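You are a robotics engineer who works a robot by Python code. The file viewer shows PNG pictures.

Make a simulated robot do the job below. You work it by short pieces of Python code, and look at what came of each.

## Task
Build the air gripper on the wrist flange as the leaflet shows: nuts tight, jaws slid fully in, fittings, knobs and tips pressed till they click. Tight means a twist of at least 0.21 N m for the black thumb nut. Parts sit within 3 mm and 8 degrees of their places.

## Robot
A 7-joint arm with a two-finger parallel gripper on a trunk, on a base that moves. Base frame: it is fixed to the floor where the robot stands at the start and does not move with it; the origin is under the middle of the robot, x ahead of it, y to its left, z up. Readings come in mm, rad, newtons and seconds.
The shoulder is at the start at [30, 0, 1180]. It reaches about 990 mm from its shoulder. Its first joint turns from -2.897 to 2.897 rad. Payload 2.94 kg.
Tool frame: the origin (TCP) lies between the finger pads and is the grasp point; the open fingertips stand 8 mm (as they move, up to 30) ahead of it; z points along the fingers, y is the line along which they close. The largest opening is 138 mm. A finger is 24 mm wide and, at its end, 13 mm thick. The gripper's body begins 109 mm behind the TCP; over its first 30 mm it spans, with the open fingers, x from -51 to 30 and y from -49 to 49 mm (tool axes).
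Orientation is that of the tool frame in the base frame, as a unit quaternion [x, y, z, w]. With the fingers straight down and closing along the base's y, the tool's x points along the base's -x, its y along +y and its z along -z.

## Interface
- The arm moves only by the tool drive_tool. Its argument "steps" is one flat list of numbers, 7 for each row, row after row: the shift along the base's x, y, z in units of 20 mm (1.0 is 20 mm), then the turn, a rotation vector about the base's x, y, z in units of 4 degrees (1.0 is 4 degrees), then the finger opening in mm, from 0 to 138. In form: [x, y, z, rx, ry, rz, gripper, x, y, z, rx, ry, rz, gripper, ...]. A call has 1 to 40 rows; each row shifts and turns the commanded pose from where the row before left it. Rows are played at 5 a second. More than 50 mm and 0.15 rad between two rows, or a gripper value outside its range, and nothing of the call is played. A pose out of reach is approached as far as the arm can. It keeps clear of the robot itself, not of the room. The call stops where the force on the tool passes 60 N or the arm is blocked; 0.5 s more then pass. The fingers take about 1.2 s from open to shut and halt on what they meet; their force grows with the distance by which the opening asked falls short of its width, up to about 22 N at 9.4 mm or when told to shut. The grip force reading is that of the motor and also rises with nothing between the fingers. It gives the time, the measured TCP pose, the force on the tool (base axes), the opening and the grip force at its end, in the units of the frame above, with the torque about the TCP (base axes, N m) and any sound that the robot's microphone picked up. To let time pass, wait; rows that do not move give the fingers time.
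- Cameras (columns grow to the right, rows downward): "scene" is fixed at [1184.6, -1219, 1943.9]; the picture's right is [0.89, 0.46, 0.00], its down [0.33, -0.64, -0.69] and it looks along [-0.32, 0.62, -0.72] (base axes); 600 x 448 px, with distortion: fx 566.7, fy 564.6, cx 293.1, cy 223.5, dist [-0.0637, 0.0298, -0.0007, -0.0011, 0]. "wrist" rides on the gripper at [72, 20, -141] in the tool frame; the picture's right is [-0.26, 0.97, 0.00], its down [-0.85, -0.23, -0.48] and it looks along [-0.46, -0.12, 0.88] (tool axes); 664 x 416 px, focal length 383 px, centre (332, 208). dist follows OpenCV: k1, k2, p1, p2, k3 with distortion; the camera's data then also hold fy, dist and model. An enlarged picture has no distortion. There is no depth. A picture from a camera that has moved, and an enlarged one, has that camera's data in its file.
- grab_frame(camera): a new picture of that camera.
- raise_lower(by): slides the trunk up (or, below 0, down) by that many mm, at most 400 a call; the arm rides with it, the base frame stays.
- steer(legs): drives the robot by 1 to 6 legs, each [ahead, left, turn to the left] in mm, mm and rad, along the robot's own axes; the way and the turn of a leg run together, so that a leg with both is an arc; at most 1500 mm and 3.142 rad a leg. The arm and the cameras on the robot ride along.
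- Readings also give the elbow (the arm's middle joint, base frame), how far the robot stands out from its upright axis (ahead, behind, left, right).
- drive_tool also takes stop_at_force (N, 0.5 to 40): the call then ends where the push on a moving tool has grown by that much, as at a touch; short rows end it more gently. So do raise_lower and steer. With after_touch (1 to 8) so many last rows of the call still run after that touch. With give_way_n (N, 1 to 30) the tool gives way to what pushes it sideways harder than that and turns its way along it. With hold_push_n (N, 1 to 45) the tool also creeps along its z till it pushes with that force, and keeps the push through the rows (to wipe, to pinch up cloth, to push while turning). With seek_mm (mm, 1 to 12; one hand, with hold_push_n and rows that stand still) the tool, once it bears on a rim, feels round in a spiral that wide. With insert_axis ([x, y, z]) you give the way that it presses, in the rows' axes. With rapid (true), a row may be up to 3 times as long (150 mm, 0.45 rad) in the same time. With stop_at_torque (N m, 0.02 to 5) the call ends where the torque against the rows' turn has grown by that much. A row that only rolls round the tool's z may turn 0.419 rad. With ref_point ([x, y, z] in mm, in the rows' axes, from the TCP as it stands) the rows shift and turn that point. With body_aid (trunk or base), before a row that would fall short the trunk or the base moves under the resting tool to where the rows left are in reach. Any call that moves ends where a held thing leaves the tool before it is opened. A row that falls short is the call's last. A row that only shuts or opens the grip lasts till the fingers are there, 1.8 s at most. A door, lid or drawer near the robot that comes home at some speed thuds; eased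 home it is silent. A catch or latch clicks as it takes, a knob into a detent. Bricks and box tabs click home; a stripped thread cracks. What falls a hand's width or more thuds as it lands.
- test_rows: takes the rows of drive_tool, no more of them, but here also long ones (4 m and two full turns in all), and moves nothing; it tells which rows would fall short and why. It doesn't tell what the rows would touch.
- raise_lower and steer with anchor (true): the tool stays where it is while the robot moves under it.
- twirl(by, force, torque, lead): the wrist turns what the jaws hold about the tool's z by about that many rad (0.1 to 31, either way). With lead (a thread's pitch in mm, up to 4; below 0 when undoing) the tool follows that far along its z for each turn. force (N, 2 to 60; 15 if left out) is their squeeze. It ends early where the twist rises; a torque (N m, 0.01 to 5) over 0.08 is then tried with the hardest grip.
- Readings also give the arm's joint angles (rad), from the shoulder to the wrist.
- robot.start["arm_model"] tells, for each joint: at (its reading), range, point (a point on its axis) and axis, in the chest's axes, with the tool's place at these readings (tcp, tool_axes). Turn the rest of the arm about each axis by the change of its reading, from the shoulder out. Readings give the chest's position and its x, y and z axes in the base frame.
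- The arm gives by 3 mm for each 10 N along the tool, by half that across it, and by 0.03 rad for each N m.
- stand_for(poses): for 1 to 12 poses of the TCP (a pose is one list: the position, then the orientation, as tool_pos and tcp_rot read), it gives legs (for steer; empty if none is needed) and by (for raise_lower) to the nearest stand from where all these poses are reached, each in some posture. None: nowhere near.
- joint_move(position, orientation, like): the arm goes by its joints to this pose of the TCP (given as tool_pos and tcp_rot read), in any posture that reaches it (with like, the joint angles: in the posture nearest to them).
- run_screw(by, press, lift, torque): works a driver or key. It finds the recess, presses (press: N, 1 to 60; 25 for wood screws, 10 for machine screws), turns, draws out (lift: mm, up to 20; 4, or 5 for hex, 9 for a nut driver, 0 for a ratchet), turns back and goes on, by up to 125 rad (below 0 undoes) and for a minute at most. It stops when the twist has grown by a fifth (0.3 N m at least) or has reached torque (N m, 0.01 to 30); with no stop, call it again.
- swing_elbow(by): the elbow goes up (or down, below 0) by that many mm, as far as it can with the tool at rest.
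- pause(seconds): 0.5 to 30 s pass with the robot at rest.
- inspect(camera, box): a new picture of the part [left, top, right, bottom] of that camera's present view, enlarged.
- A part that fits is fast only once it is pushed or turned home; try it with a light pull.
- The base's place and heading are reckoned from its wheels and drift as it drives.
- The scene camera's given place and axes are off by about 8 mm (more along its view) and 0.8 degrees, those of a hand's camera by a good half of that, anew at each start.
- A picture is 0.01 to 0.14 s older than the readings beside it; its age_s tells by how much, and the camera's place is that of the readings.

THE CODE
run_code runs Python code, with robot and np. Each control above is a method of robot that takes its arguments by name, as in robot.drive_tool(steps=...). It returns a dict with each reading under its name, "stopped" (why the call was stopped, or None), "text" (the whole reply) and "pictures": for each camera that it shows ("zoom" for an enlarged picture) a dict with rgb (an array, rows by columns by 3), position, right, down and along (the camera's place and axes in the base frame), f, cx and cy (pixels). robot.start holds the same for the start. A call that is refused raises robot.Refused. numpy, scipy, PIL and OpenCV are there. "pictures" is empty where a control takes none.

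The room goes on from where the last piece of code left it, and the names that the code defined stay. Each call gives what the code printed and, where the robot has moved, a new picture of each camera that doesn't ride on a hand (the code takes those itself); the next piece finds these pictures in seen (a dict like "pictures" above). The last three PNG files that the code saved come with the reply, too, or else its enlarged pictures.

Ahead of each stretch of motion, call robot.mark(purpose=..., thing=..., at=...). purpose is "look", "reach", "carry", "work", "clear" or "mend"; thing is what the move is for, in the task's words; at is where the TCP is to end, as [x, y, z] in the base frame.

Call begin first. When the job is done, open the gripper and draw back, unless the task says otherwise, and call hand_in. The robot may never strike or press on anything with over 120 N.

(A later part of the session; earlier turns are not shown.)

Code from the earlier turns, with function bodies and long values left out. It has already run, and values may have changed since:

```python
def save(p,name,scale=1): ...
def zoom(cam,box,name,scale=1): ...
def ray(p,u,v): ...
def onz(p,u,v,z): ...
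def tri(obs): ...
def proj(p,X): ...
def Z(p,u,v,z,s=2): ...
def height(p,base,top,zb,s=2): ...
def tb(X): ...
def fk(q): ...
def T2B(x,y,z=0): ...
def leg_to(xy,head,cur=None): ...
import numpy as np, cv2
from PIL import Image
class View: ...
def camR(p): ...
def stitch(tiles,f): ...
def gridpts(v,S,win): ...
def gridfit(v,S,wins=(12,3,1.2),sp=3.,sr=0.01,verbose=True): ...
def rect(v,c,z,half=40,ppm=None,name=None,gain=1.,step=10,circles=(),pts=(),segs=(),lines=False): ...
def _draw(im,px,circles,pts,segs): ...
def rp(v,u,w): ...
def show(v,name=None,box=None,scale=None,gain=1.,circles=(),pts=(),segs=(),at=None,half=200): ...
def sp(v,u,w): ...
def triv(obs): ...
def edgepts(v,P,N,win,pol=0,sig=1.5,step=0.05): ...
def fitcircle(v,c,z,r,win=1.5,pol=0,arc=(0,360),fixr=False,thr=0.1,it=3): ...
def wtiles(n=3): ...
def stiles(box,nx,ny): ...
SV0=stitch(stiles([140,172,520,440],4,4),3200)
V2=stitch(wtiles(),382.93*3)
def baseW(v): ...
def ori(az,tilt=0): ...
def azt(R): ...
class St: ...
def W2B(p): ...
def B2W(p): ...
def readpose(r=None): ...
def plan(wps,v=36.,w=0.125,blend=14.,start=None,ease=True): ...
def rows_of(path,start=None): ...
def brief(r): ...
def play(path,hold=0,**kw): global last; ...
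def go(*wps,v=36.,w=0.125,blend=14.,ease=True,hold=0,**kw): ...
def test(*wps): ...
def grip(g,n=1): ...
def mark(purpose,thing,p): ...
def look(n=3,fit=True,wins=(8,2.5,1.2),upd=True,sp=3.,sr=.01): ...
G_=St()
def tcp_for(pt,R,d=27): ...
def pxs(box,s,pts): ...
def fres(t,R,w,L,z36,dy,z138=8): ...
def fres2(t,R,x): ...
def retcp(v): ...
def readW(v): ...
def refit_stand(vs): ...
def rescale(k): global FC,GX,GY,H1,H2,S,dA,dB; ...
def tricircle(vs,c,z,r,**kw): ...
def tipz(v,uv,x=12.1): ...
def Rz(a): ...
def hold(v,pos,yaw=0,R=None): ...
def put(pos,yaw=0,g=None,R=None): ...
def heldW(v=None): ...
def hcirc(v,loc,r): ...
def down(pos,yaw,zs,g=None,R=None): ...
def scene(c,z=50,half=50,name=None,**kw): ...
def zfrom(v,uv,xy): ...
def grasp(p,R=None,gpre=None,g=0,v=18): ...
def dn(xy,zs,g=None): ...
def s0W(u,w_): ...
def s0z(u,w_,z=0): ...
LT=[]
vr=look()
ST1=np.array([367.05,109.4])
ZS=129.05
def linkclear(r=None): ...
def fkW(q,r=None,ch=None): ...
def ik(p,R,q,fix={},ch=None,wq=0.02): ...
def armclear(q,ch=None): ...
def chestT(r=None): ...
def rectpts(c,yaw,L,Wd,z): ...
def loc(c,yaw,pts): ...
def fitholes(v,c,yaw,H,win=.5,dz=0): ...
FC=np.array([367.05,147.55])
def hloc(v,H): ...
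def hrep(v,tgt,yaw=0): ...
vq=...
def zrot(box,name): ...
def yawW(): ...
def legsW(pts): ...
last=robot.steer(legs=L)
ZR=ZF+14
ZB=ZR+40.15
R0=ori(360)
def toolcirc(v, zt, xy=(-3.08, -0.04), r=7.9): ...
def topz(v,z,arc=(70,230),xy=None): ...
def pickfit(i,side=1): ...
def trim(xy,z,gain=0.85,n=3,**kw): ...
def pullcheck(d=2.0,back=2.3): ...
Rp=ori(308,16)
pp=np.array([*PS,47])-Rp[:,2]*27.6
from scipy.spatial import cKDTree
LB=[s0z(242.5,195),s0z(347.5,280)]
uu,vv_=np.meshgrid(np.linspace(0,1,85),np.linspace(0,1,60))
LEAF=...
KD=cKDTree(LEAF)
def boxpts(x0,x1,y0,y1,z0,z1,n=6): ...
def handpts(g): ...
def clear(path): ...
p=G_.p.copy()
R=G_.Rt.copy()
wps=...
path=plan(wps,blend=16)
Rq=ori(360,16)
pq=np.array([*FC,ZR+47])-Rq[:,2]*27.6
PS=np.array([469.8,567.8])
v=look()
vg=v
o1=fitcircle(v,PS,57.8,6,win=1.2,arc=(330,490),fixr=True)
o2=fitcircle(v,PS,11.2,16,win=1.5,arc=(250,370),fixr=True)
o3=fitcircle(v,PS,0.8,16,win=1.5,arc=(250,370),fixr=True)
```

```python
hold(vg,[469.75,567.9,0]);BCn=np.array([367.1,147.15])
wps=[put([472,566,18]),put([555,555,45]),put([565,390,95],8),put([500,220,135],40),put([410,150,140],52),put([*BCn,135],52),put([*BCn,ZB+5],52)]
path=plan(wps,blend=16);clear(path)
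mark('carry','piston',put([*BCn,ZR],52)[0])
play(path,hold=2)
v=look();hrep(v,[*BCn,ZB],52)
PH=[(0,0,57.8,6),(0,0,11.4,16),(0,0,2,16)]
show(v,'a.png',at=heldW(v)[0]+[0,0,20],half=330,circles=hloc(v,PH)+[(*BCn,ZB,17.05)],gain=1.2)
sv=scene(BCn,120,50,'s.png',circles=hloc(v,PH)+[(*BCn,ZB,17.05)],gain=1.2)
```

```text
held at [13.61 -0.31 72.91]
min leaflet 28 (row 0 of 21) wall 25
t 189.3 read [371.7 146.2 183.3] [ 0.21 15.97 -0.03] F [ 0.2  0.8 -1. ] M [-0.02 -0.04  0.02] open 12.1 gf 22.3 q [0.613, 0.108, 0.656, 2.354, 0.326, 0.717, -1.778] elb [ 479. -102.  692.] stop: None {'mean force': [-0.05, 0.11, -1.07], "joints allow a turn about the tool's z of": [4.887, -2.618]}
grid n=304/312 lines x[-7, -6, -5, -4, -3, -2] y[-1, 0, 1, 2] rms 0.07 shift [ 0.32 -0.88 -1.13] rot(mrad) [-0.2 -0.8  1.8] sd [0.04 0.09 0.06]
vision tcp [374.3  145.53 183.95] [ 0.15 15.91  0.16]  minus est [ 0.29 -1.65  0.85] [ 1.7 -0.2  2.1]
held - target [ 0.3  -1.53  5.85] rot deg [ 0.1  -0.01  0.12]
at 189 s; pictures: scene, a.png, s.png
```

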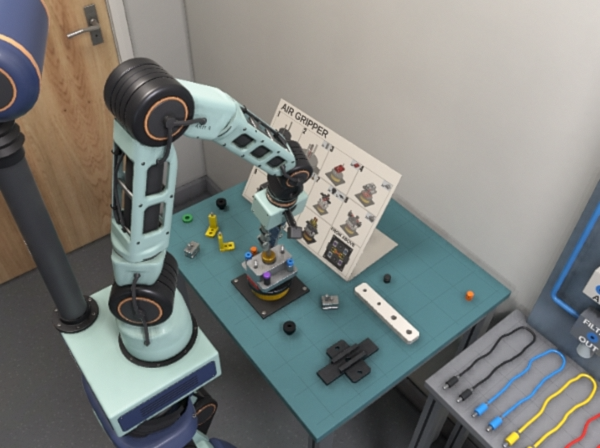

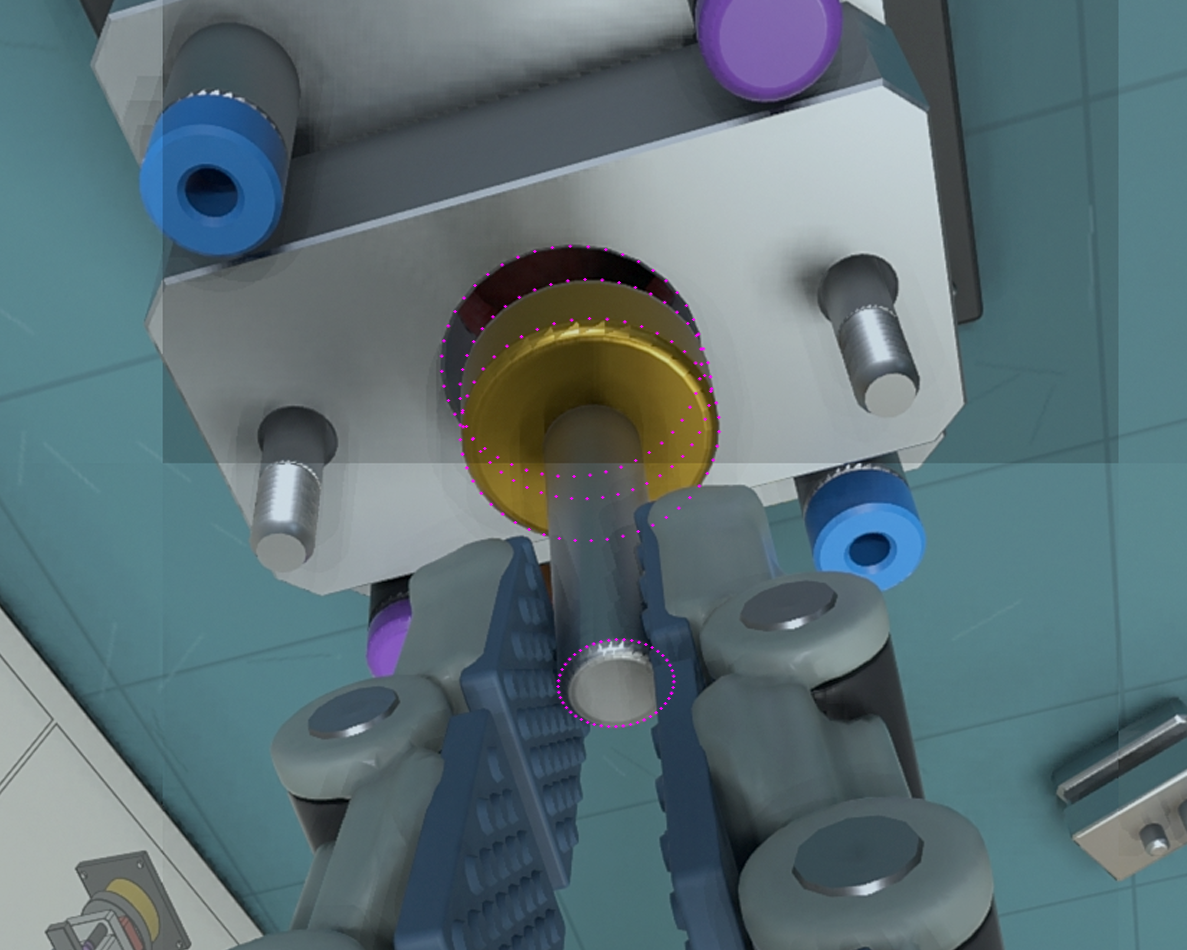

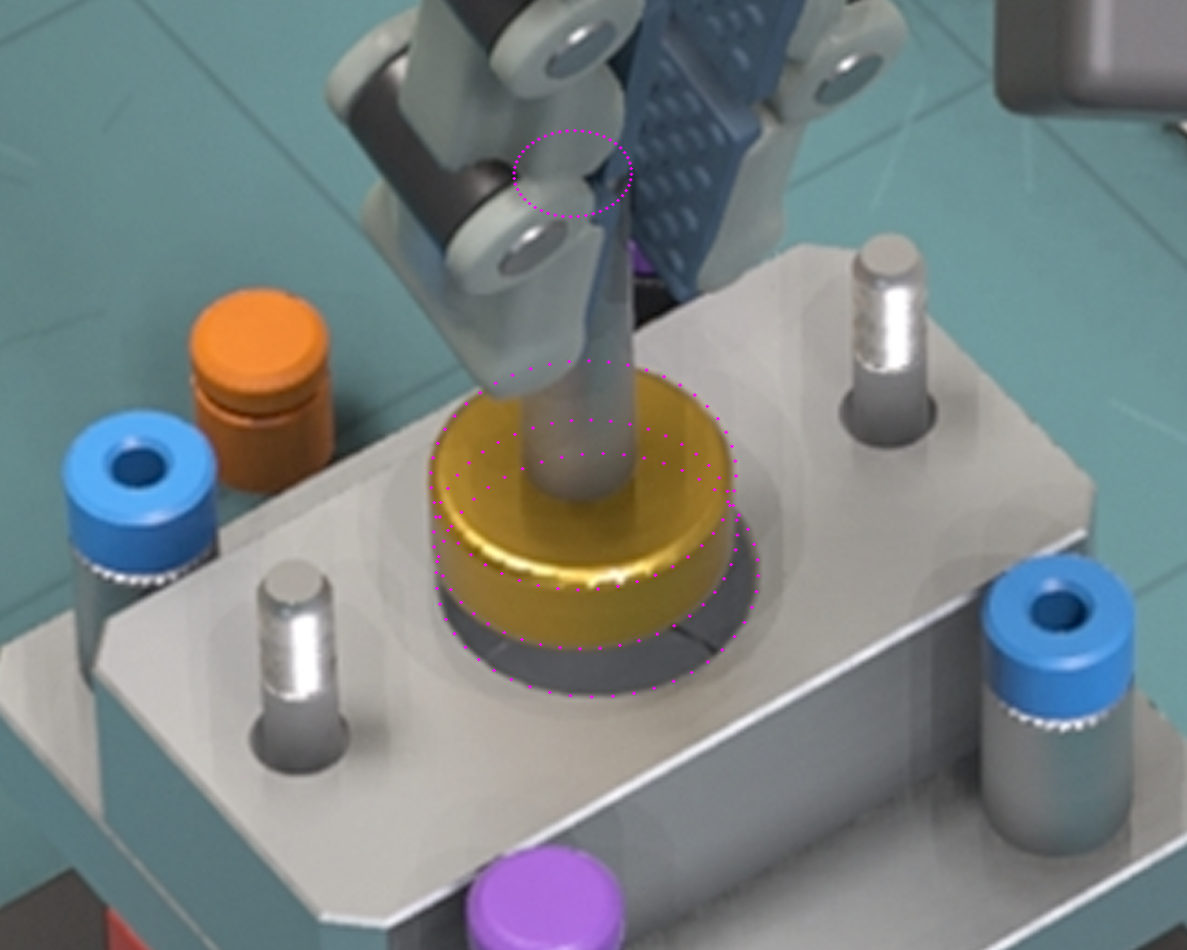

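```python
t=heldW()[0][:2]*.15+BCn*.85
zs=np.r_[ZB+np.array([4.5,3,1.5,0,-2,-5,-9,-13,-17,-21,-24.5,-27,-30,-34,-37]),ZR+1.5]
r=play(dn(t,zs),stop_at_force=5)
v=look();hrep(v,[*BCn,ZR],52)
show(v,'a.png',at=[*BCn,105],half=330,circles=hloc(v,PH[:1])+[(*BCn,ZB,17.05)],gain=1.2)
```

```text
t 192.8 read [372.5 147.4 139. ] [ 0.09 15.85 -0.03] F [ 0.7  1.3 -2. ] M [ 0.08 -0.06 -0.02] open 12.1 gf 22.1 q [0.564, 0.241, 0.632, 2.393, 0.257, 0.552, -1.738] elb [496. -64. 679.] stop: None {"joints allow a turn about the tool's z of": [5.061, -2.618]}
grid n=308/318 lines x[-7, -6, -5, -4, -3, -2] y[-1, 1, 2] rms 0.05 shift [ 0.78 -0.71 -0.71] rot(mrad) [-2.5 -0.8 -0.6] sd [0.03 0.07 0.04]
vision tcp [372.94 146.42 139.42] [ 0.12 15.81  0.04]  minus est [-1.11 -0.41 -0.03] [ 2.1 -1.7 -0.5]
held - target [-0.93 -0.49  1.46] rot deg [ 0.22 -0.11  0.09]
at 193 s; pictures: scene, a.png
```

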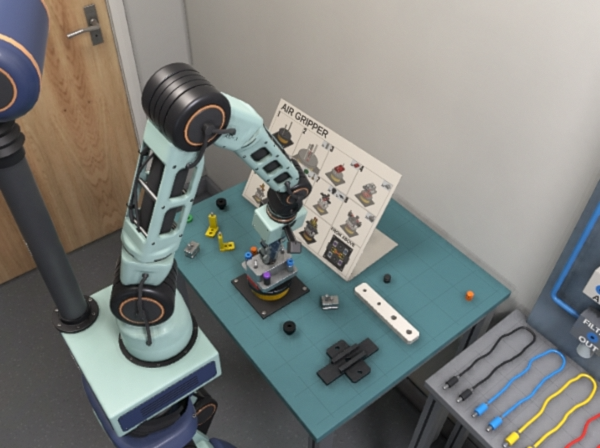

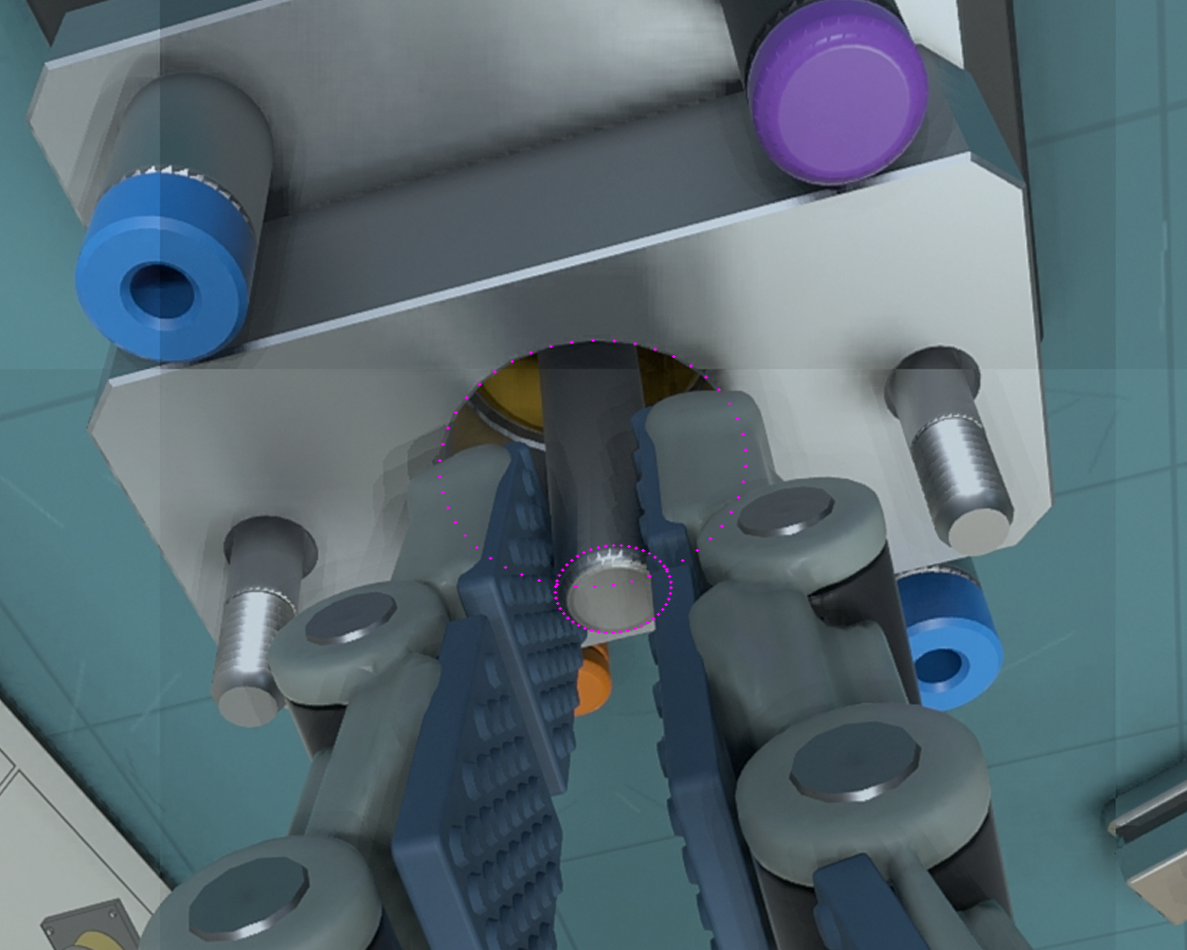

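```python
RG=tricircle([SV0,V2],(36,103),8,14.3,win=2)
NA=tricircle([SV0,V2],(55,203),27,14.5,win=2.5)
TA=tricircle([SV0,V2,vq],(251,178),18,7.5,win=2)
Image.fromarray(np.hstack([rect(SV0,(120,130),8,(110,100),3,step=20),rect(V2,(120,130),8,(110,100),3,step=20,gain=1.3)])).save('a.png')
p=G_.p.copy();R=G_.Rt.copy()
play([(p+[0.5,0.3,-0.5],R,0),(p+[0.5,0.3,0],R,21)])
pg=np.array([*RG[:2],33.])
mark('reach','green ring',pg)
go((p+[2,0,22],R,22),(p+[0,0,48],ori(355,14),26),([250,135,175],ori(320,6),40),([70,108,120],ori(280),44),(pg+[0,0,45],ori(275),44),(pg+[0,0,22],ori(275),44),blend=14,hold=1)
v=look()
RG=tricircle([SV0,V2,v],RG,RG[2],14.3,win=1.2);print(fitcircle(v,RG,RG[2],7,win=1))
show(v,'b.png',at=RG,half=260,circles=[(*RG,14.3)],gain=1.2)
sv=scene(BCn,110,50,'s.png',circles=[(*BCn,ZR+57.8,6),(*BCn,ZB,17.05)],gain=1.2)
```

```text
[ 39.47 102.26   7.92] [0.0, 0.0] [(np.float64(14.1), 94), (np.float64(14.08), 95)]
[ 56.61 202.39  26.62] [0.09, 0.09] [(np.float64(14.52), 74), (np.float64(14.55), 99)]
[252.29 178.09  18.67] [0.06, 0.03, 0.05] [(np.float64(8.09), 103), (np.float64(8.18), 91), (np.float64(8.05), 98)]
t 193.9 read [372.5 147.5 138.9] [ 0.09 15.85 -0.03] F [ 0.4 -0.8  0. ] M [0.01 0.03 0.  ] open 21.1 gf 0.1 q [0.564, 0.243, 0.632, 2.391, 0.255, 0.553, -1.737] elb [496. -64. 679.] stop: None {"joints allow a turn about the tool's z of": [5.061, -2.618]}
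t 197.9 read [ 39.2 101.9  54.3] [275.06   0.07   0.09] F [-1.4  0.2 -0.5] M [-0.04  0.   -0.04] open 43.9 gf 0.1 q [-0.716, 0.74, 0.358, 1.796, -0.391, 0.674, 1.211] elb [269.  23. 581.] stop: None {"joints allow a turn about the tool's z of": [2.967, -4.712]}
grid n=253/257 lines x[-7, -6, -5, -4] y[-1, 0, 1, 2] rms 0.05 shift [-1.6  -0.83 -1.13] rot(mrad) [-1.8  0.8 -0.3] sd [0.05 0.07 0.07]
vision tcp [ 37.73 101.12  53.61] [274.98   0.07   0.14]  minus est [-1.74 -1.14 -1.39] [ 1.1  2.6 -0.4]
[ 39.46 102.31   7.93] [0.03, 0.04, 0.05] [(np.float64(14.1), 102), (np.float64(14.11), 111), (np.float64(14.06), 118)]
(array([ 39.2564872 , 102.10555572,   7.93480852,   6.81111552]), 88, 120)
at 198 s; pictures: scene, a.png, b.png, s.png
```

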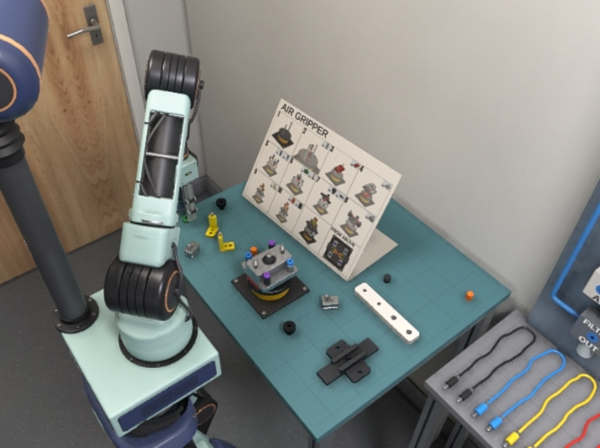

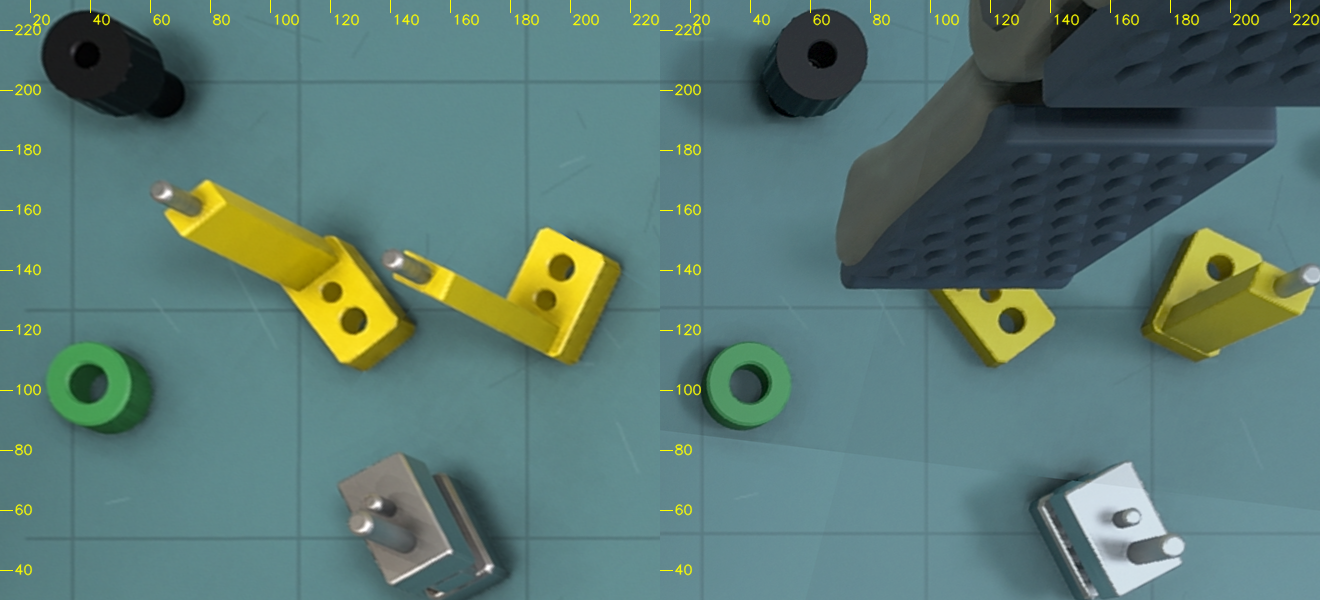

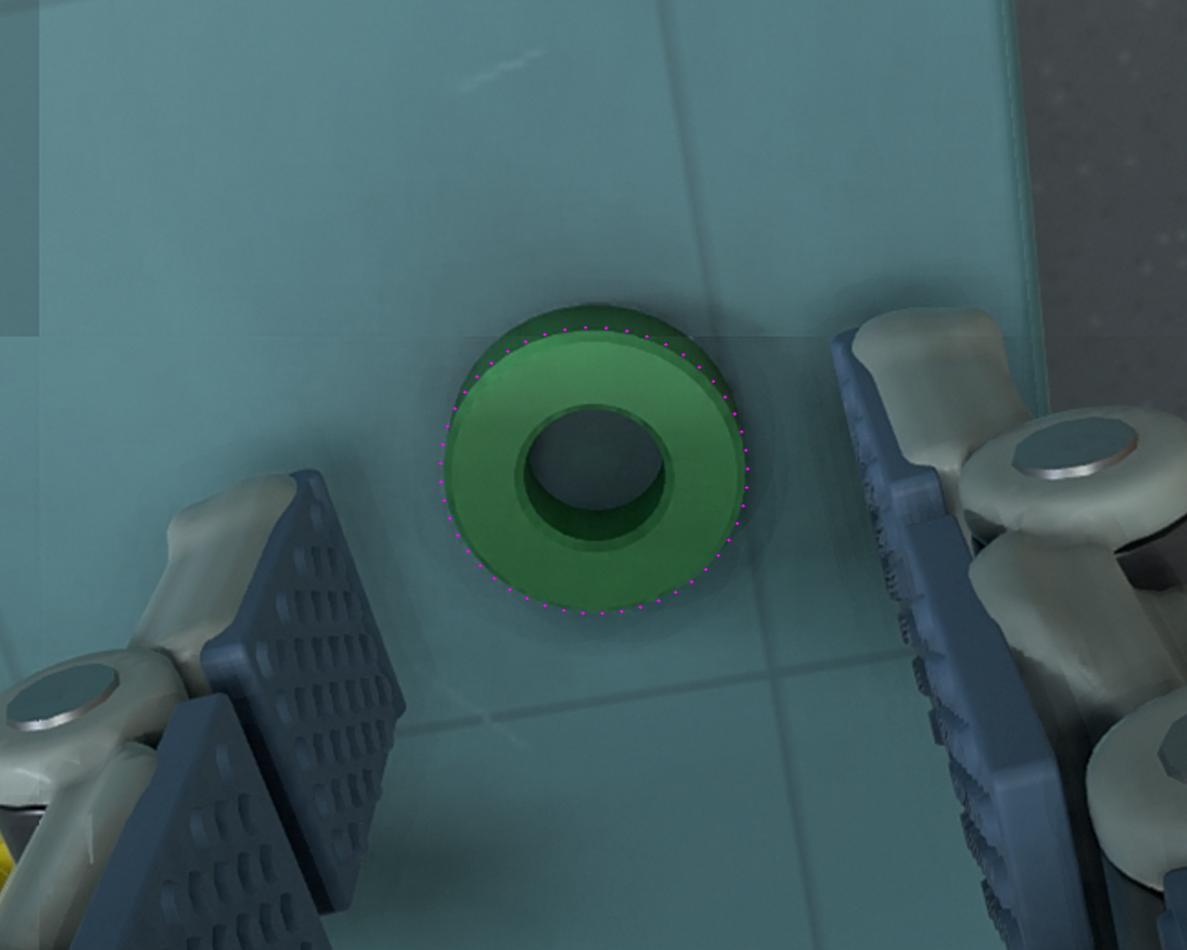

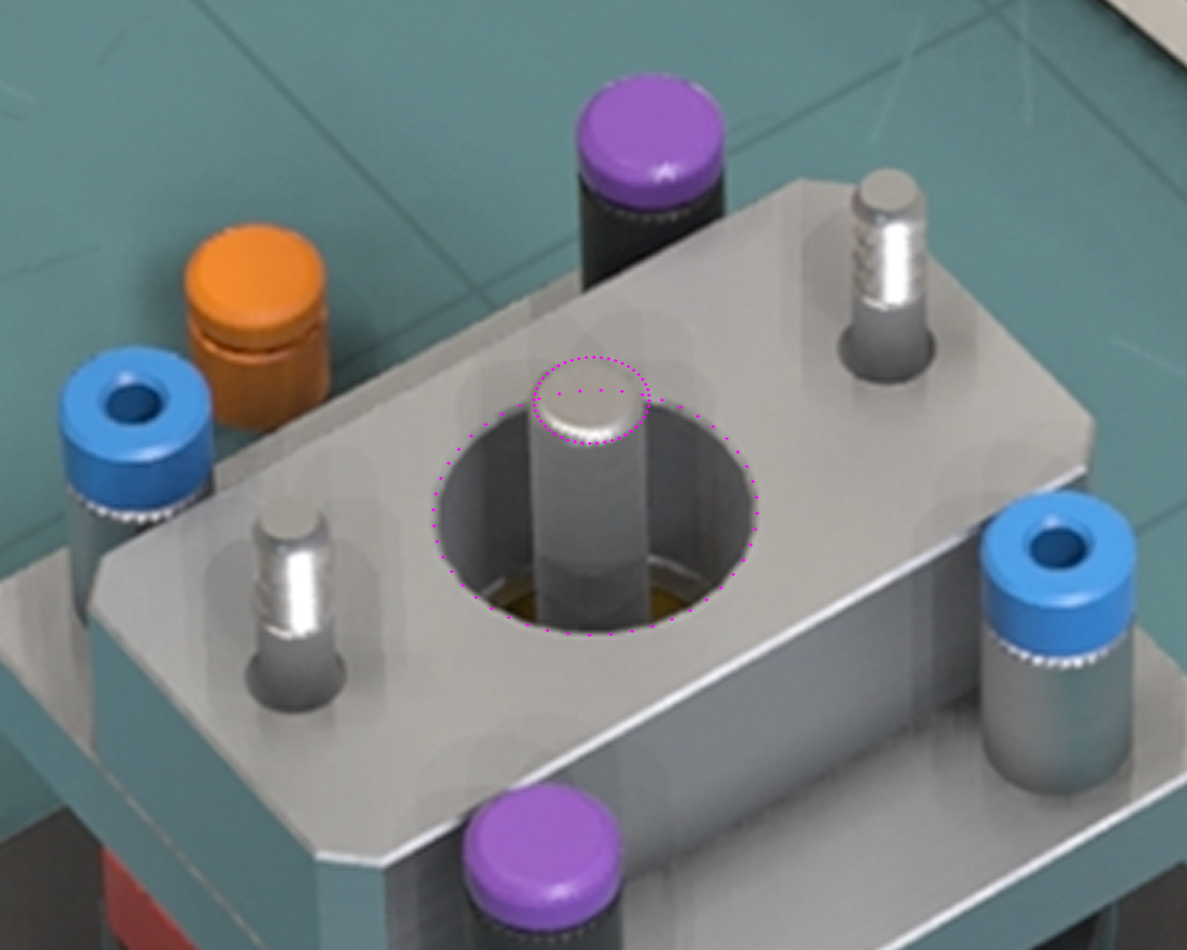

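```python
grasp(np.array([*RG[:2],33.3]),gpre=38)
v=look();vg=v
o=fitcircle(v,RG,8.3,7.25,win=1.2);o2=fitcircle(v,RG,7.93,14.1,win=1.2,arc=[(50,130),(230,310)],fixr=True);print(o,o2)
show(v,'b.png',at=RG,half=260,circles=[o[0],o2[0]],gain=1.2)
```

```text
t 199.5 read [ 42.1 103.1  33.4] [275.06   0.07   0.09] F [ 0.3 -0.2 -0.4] M [-0.01 -0.03 -0.03] open 27.6 gf 22.1 q [-0.728, 0.78, 0.337, 1.794, -0.407, 0.635, 1.218] elb [262.  28. 566.] stop: None {'mean force': [0.1, 0.31, -0.33], "joints allow a turn about the tool's z of": [2.967, -4.712]}
grid n=209/213 lines x[-7, -6, -5, -4] y[-1, 0, 1, 2] rms 0.07 shift [ 0.13 -0.59 -1.06] rot(mrad) [-0.1  1.7  1.3] sd [0.05 0.07 0.08]
vision tcp [ 39.07 102.62  33.46] [275.03   0.06   0.14]  minus est [-0.38  0.31  0.16] [-0.2 -0.1  1. ]
(array([ 39.12811345, 101.98229932,   8.3       ,   6.80269836]), 91, 120) (array([ 39.2518384 , 102.40190864,   7.93      ,  14.1       ]), 47, 54)
at 200 s; pictures: scene, b.png
```

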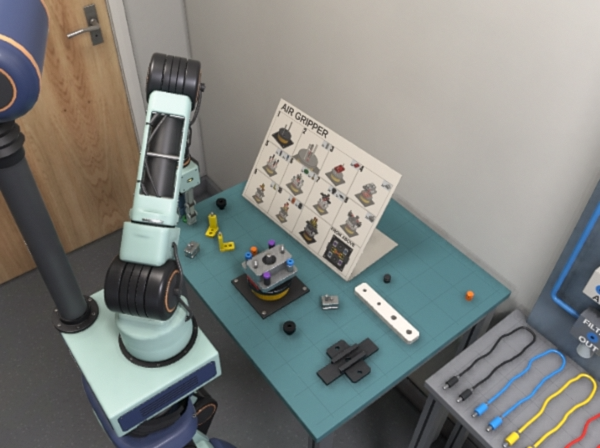

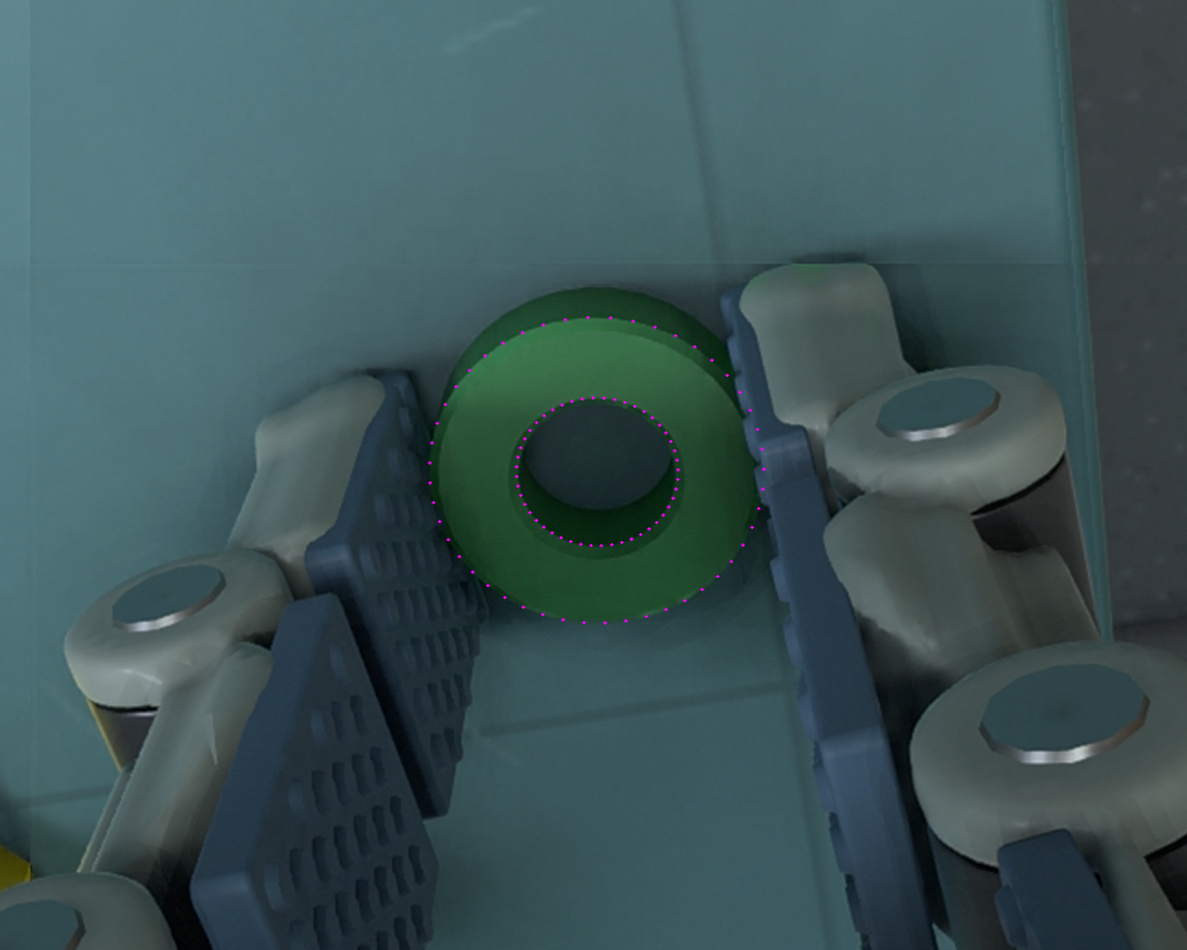

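```python
import inspect
from PIL import Image
p=robot.grab_frame(camera='scene')['pictures']['scene'];Image.fromarray(p['rgb']).resize((1200,896)).save('a.png')
p=robot.grab_frame(camera='wrist')['pictures']['wrist'];Image.fromarray(p['rgb']).resize((1328,832)).save('b.png')
scene([367,147],60,330,'c.png')
print(last['text'])
```

```text
time_s: 199.5
tool_pos: [415.1, -371.6, 880.8]
tcp_rot: [-0.586, 0.81, 0.001, 0.0]
wrist_force: [0.2, -0.3, -0.4]
mean force: [0.1, 0.31, -0.33]
moment: [-0.02, -0.02, -0.03]
opening: 27.6
gripper_force: 22.1
joint angles: [-0.728, 0.78, 0.337, 1.794, -0.407, 0.635, 1.218]
elbow: [587.2, -527.3, 1413.8]
joints allow a turn about the tool's z of: [2.967, -4.712]
trunk travel left (down, up): [-403.0, 51.0]
robot x, y, heading: [673.7, -812.1, 1.164]
stands out: [356.0, 283.0, 463.0, 283.0]
chest position: [673.5, -813.0, 1182.7]
chest axes: [[0.3949, 0.9187, 0.0], [-0.9187, 0.3949, 0.0], [0.0, 0.0, 1.0]]
at 200 s; pictures: a.png, b.png, c.png
```

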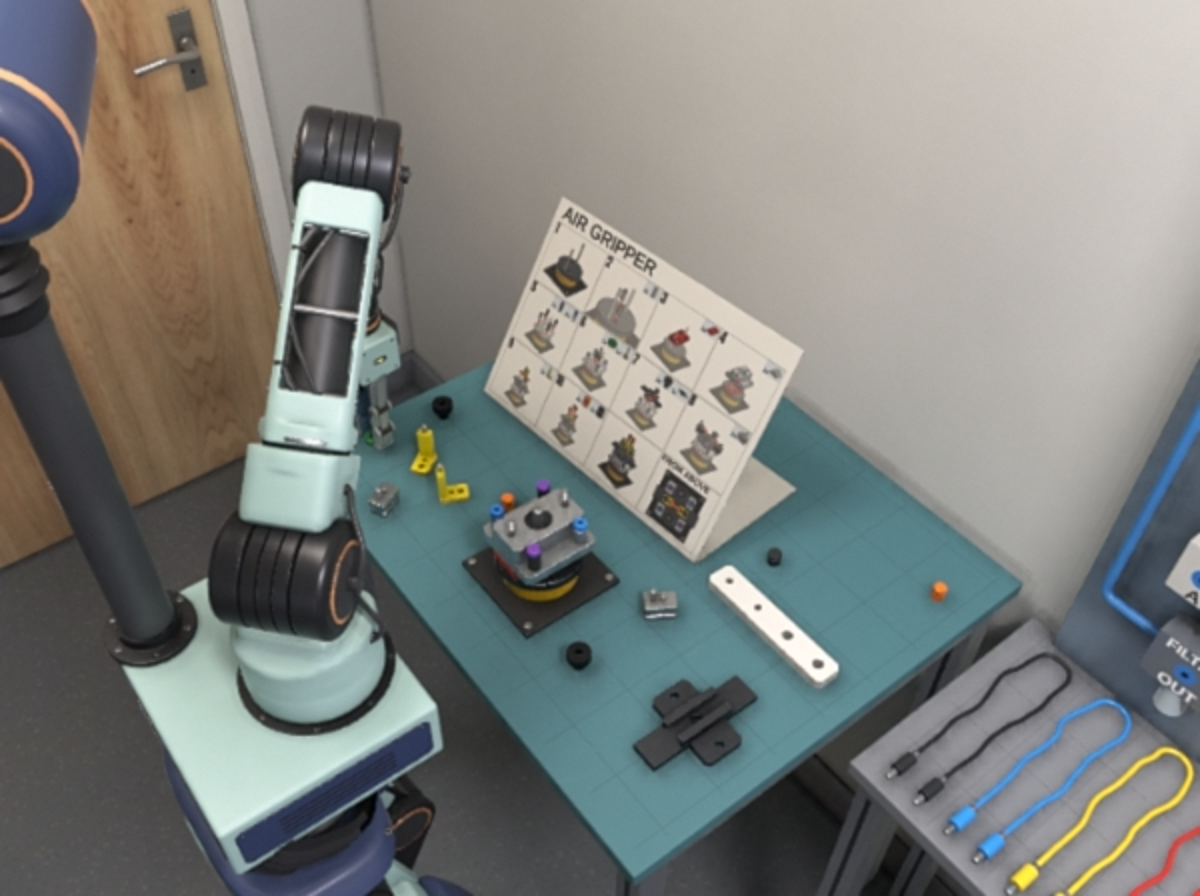

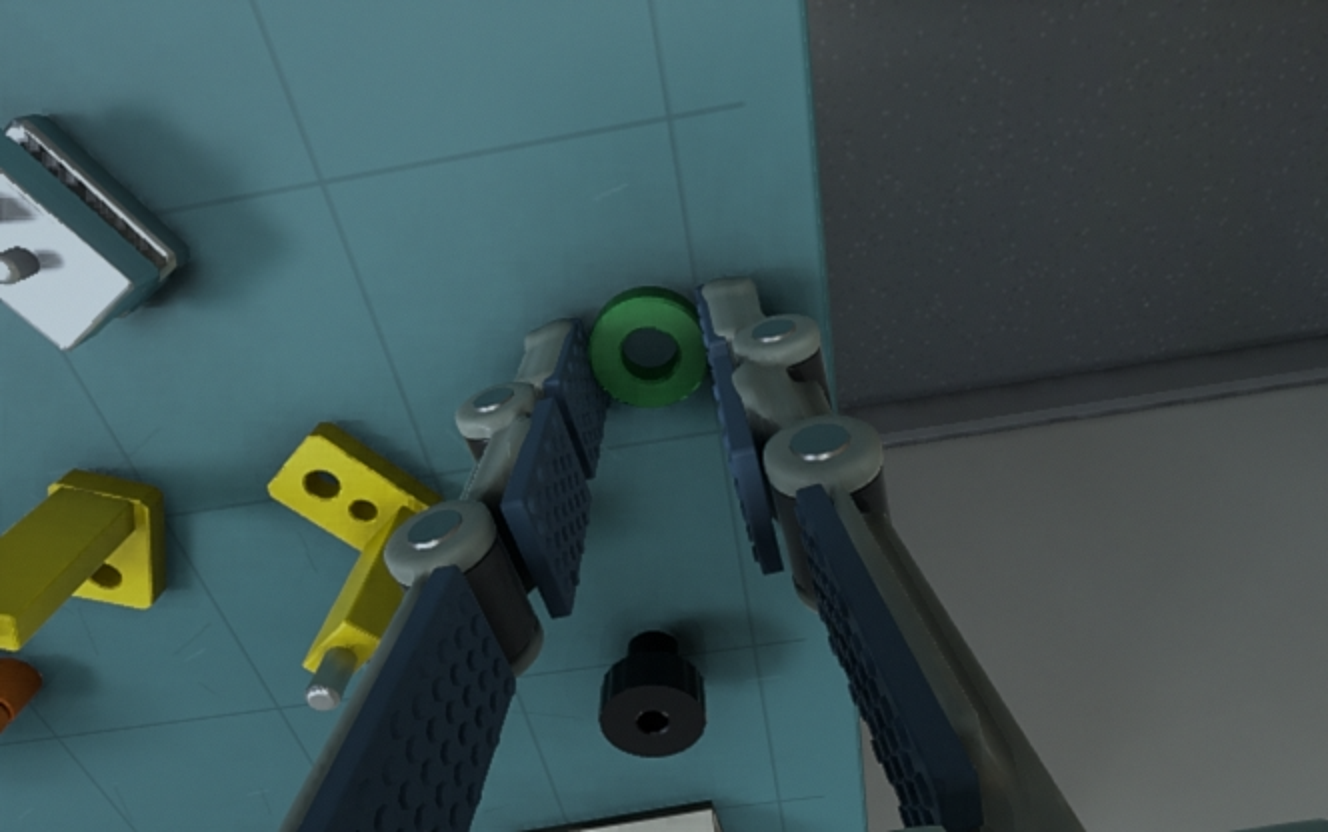

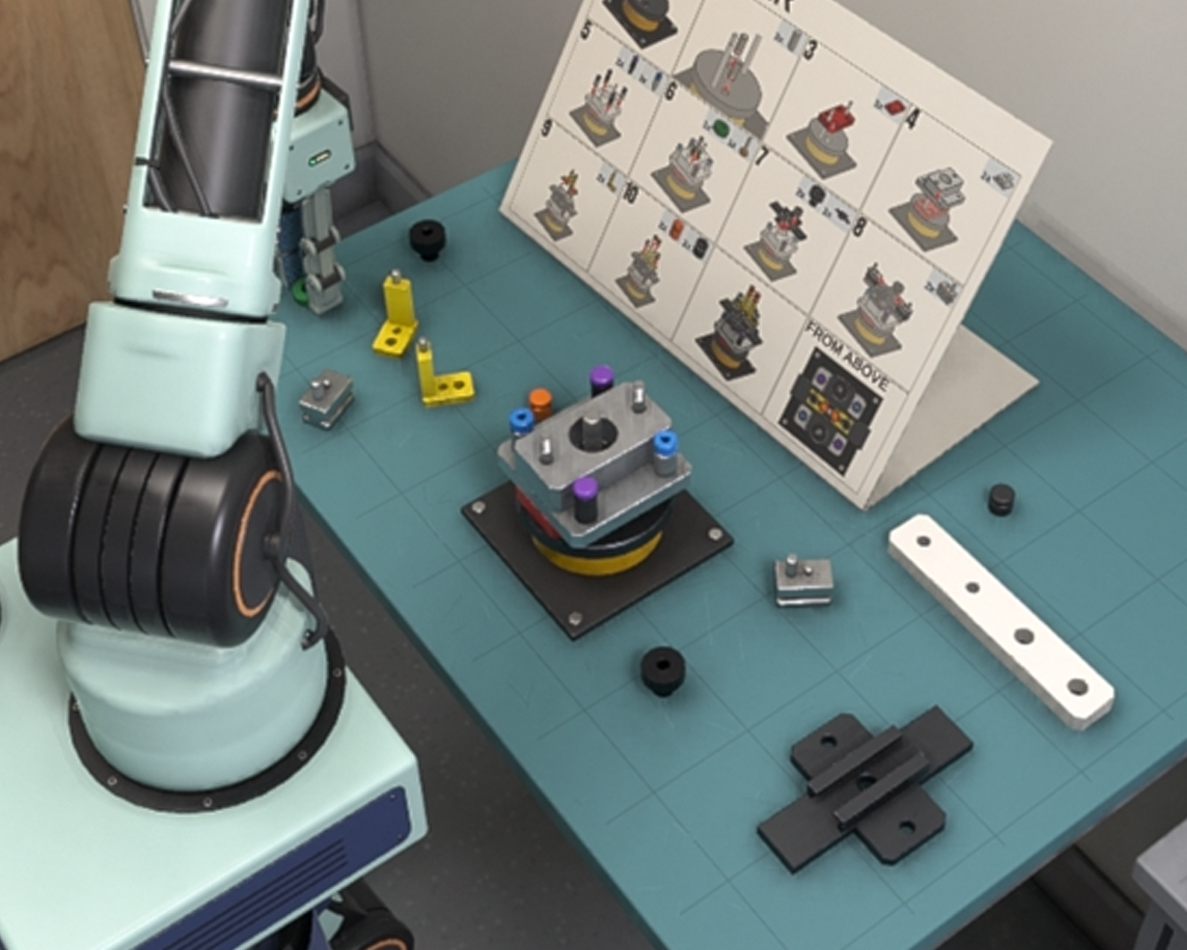

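```python
hold(vg,[39.25,102.4,0])
ROD=np.array([367.0,146.9])
w1=put([39.25,102.4,100],0,0); w2=put([*ROD,150],-5,0); w3=put([*ROD,127],-5,0)
w1b=put([130,118,135],-1,0)
path=plan([w1,w1b,w2,w3],blend=30)
clear(path)
mark('carry','green ring',w3[0])
r=play(path,hold=2);brief(r)
v=look();hrep(v,[*ROD,127],-5)
hp=heldW(v)[0]
show(v,'a.png',at=[*ROD,122],half=260,circles=[(*ROD,122.3,6),(*hp[:2],hp[2]+8.3,14.1),(*hp[:2],hp[2]+8.3,6.5),(*ST1[:2],ZS,3.8)],gain=1.4)
```

```text
held at [ 0.27 -0.24 33.46]
min leaflet 161 (row 0 of 16) wall 435
t 203.2 read [367.3 149.4 160.9] [270.13   0.1   -0.06] F [ 0.2  0.2 -1. ] M [ 0.   -0.01  0.02] open 27.6 gf 21.3 q [0.031, 0.154, 0.312, 2.328, -0.077, 0.667, 0.335] elb [444. -82. 687.] stop: None {'mean force': [0.05, -0.09, -0.05], "joints allow a turn about the tool's z of": [2.793, -4.363]}
t 203.2 read [367.3 149.4 160.9] [270.13   0.1   -0.06] F [ 0.2  0.2 -1. ] M [ 0.   -0.01  0.02] open 27.6 gf 21.3 q [0.031, 0.154, 0.312, 2.328, -0.077, 0.667, 0.335] elb [444. -82. 687.] stop: None {'mean force': [0.05, -0.09, -0.05], "joints allow a turn about the tool's z of": [2.793, -4.363]}
grid n=592/599 lines x[-5, -4, -2, -1, 0, 1, 2] y[-1, 0, 1, 2, 3, 4] rms 0.05 shift [-0.59 -0.78 -0.32] rot(mrad) [0.7 1.  1.6] sd [0.05 0.04 0.03]
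vision tcp [367.9  147.48 161.05] [270.22   0.1    0.14]  minus est [1.06 0.35 0.59] [0.7 0.  3.3]
held - target [1.06 0.37 0.59] rot deg [0.04 0.   0.19]
at 203 s; pictures: scene, a.png
```

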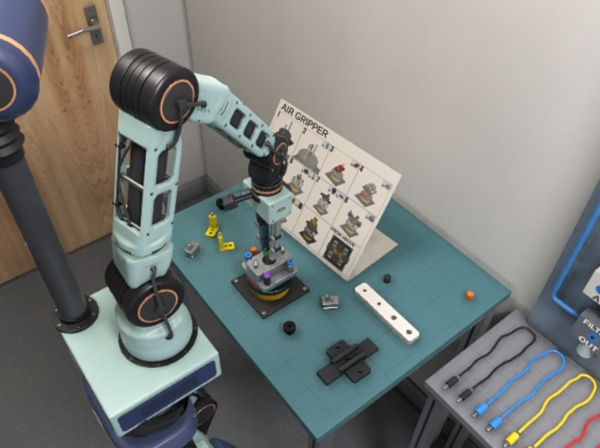

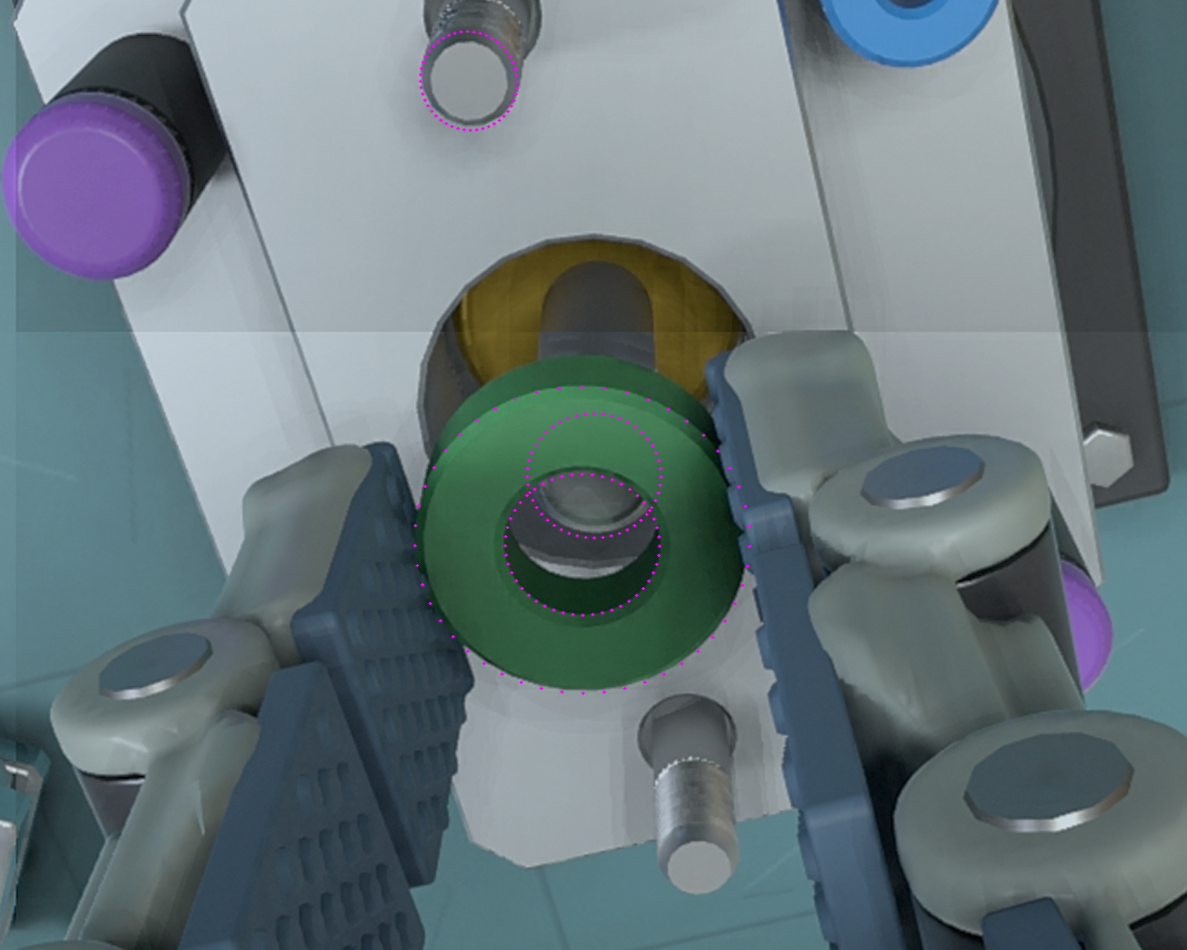

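```python
mark('carry','green ring',put([*ROD,104],-5,0)[0])
p=heldW()[0];t=p[:2]+(ROD-p[:2])*.85
path=dn(t,[126,124.5,123,121.5,120,118,115,111,107,104.5])
r=play(path,hold=1,stop_at_force=6)
v=look();hrep(v,[*ROD,104.5],-5)
hp=heldW(v)[0]
show(v,'a.png',at=[*ROD,112],half=260,circles=[(*ROD,122.3,6),(*hp[:2],hp[2]+8.3,14.1),(*hp[:2],hp[2]+8.3,6.5),(*BCn[:2],ZB,16.3)],gain=1.4)
```

```text
t 205.6 read [365.9 147.9 137.5] [270.13   0.1   -0.06] F [-1.2 -0.1 -0.6] M [-0.    0.03  0.04] open 27.6 gf 21.2 q [0.014, 0.213, 0.302, 2.346, -0.113, 0.592, 0.374] elb [444. -61. 681.] stop: None {"joints allow a turn about the tool's z of": [2.793, -4.363]}
grid n=530/542 lines x[-5, -4, -2, -1, 0, 1, 2] y[-1, 0, 1, 2, 3, 4] rms 0.04 shift [ 1.47 -0.53 -1.22] rot(mrad) [-0.9  0.3  1.8] sd [0.05 0.04 0.03]
vision tcp [366.69 147.54 137.86] [270.19   0.11   0.15]  minus est [-0.31  0.37 -0.1 ] [ 0.1  0.2 -0.6]
held - target [-0.16  0.43 -0.1 ] rot deg [0.05 0.01 0.16]
at 206 s; pictures: scene, a.png
```

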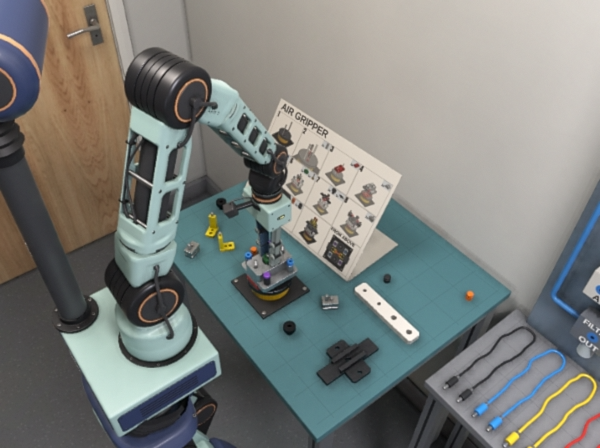

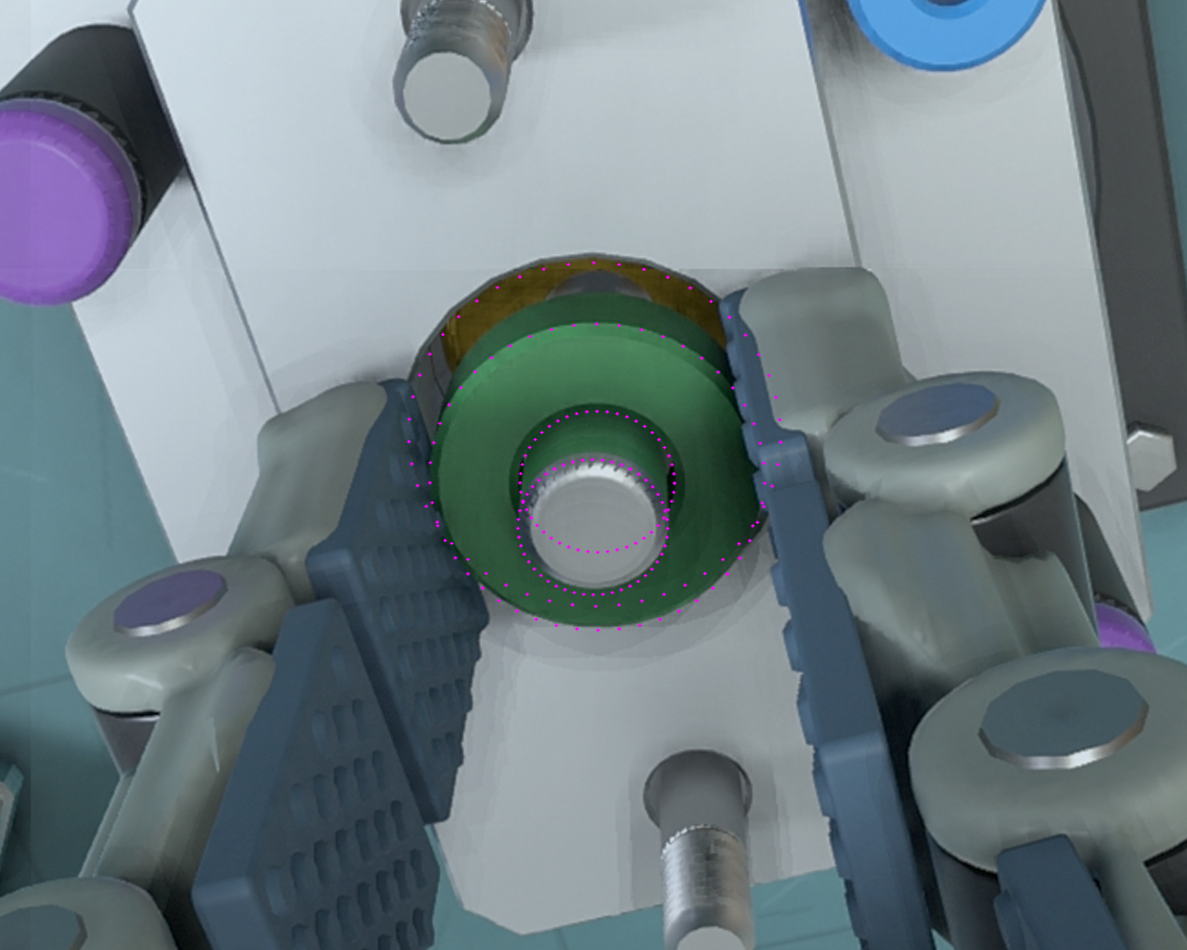

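```python
mark('clear','green ring',G_.p)
r=play([(G_.p.copy(),G_.Rt.copy(),40)])
v=look();vring=v
show(v,'a.png',at=[*ROD,95],half=200,circles=[(*ROD,122.3,6),(*ROD,84.3,14.1),(*ROD,84.3,6.5),(*BCn[:2],ZB,16.3)],gain=1.6)
```

```text
t 206.4 read [366.  147.7 137.4] [270.13   0.1   -0.06] F [ 0.2 -0.  -0.2] M [0.01 0.   0.01] open 39.6 gf 0.0 q [0.014, 0.213, 0.302, 2.346, -0.115, 0.592, 0.374] elb [444. -61. 681.] stop: None {'mean force': [0.08, -0.02, 0.0], "joints allow a turn about the tool's z of": [2.793, -4.363]}
grid n=539/552 lines x[-5, -4, -2, -1, 0, 1, 2] y[-1, 0, 1, 2, 3, 4] rms 0.05 shift [ 1.44 -0.44 -1.25] rot(mrad) [-0.7  0.3  1.8] sd [0.04 0.04 0.03]
vision tcp [366.74 147.44 137.73] [270.2    0.11   0.14]  minus est [ 0.05 -0.09 -0.13] [ 0.  -0.1  0.1]
at 206 s; pictures: scene, a.png
```

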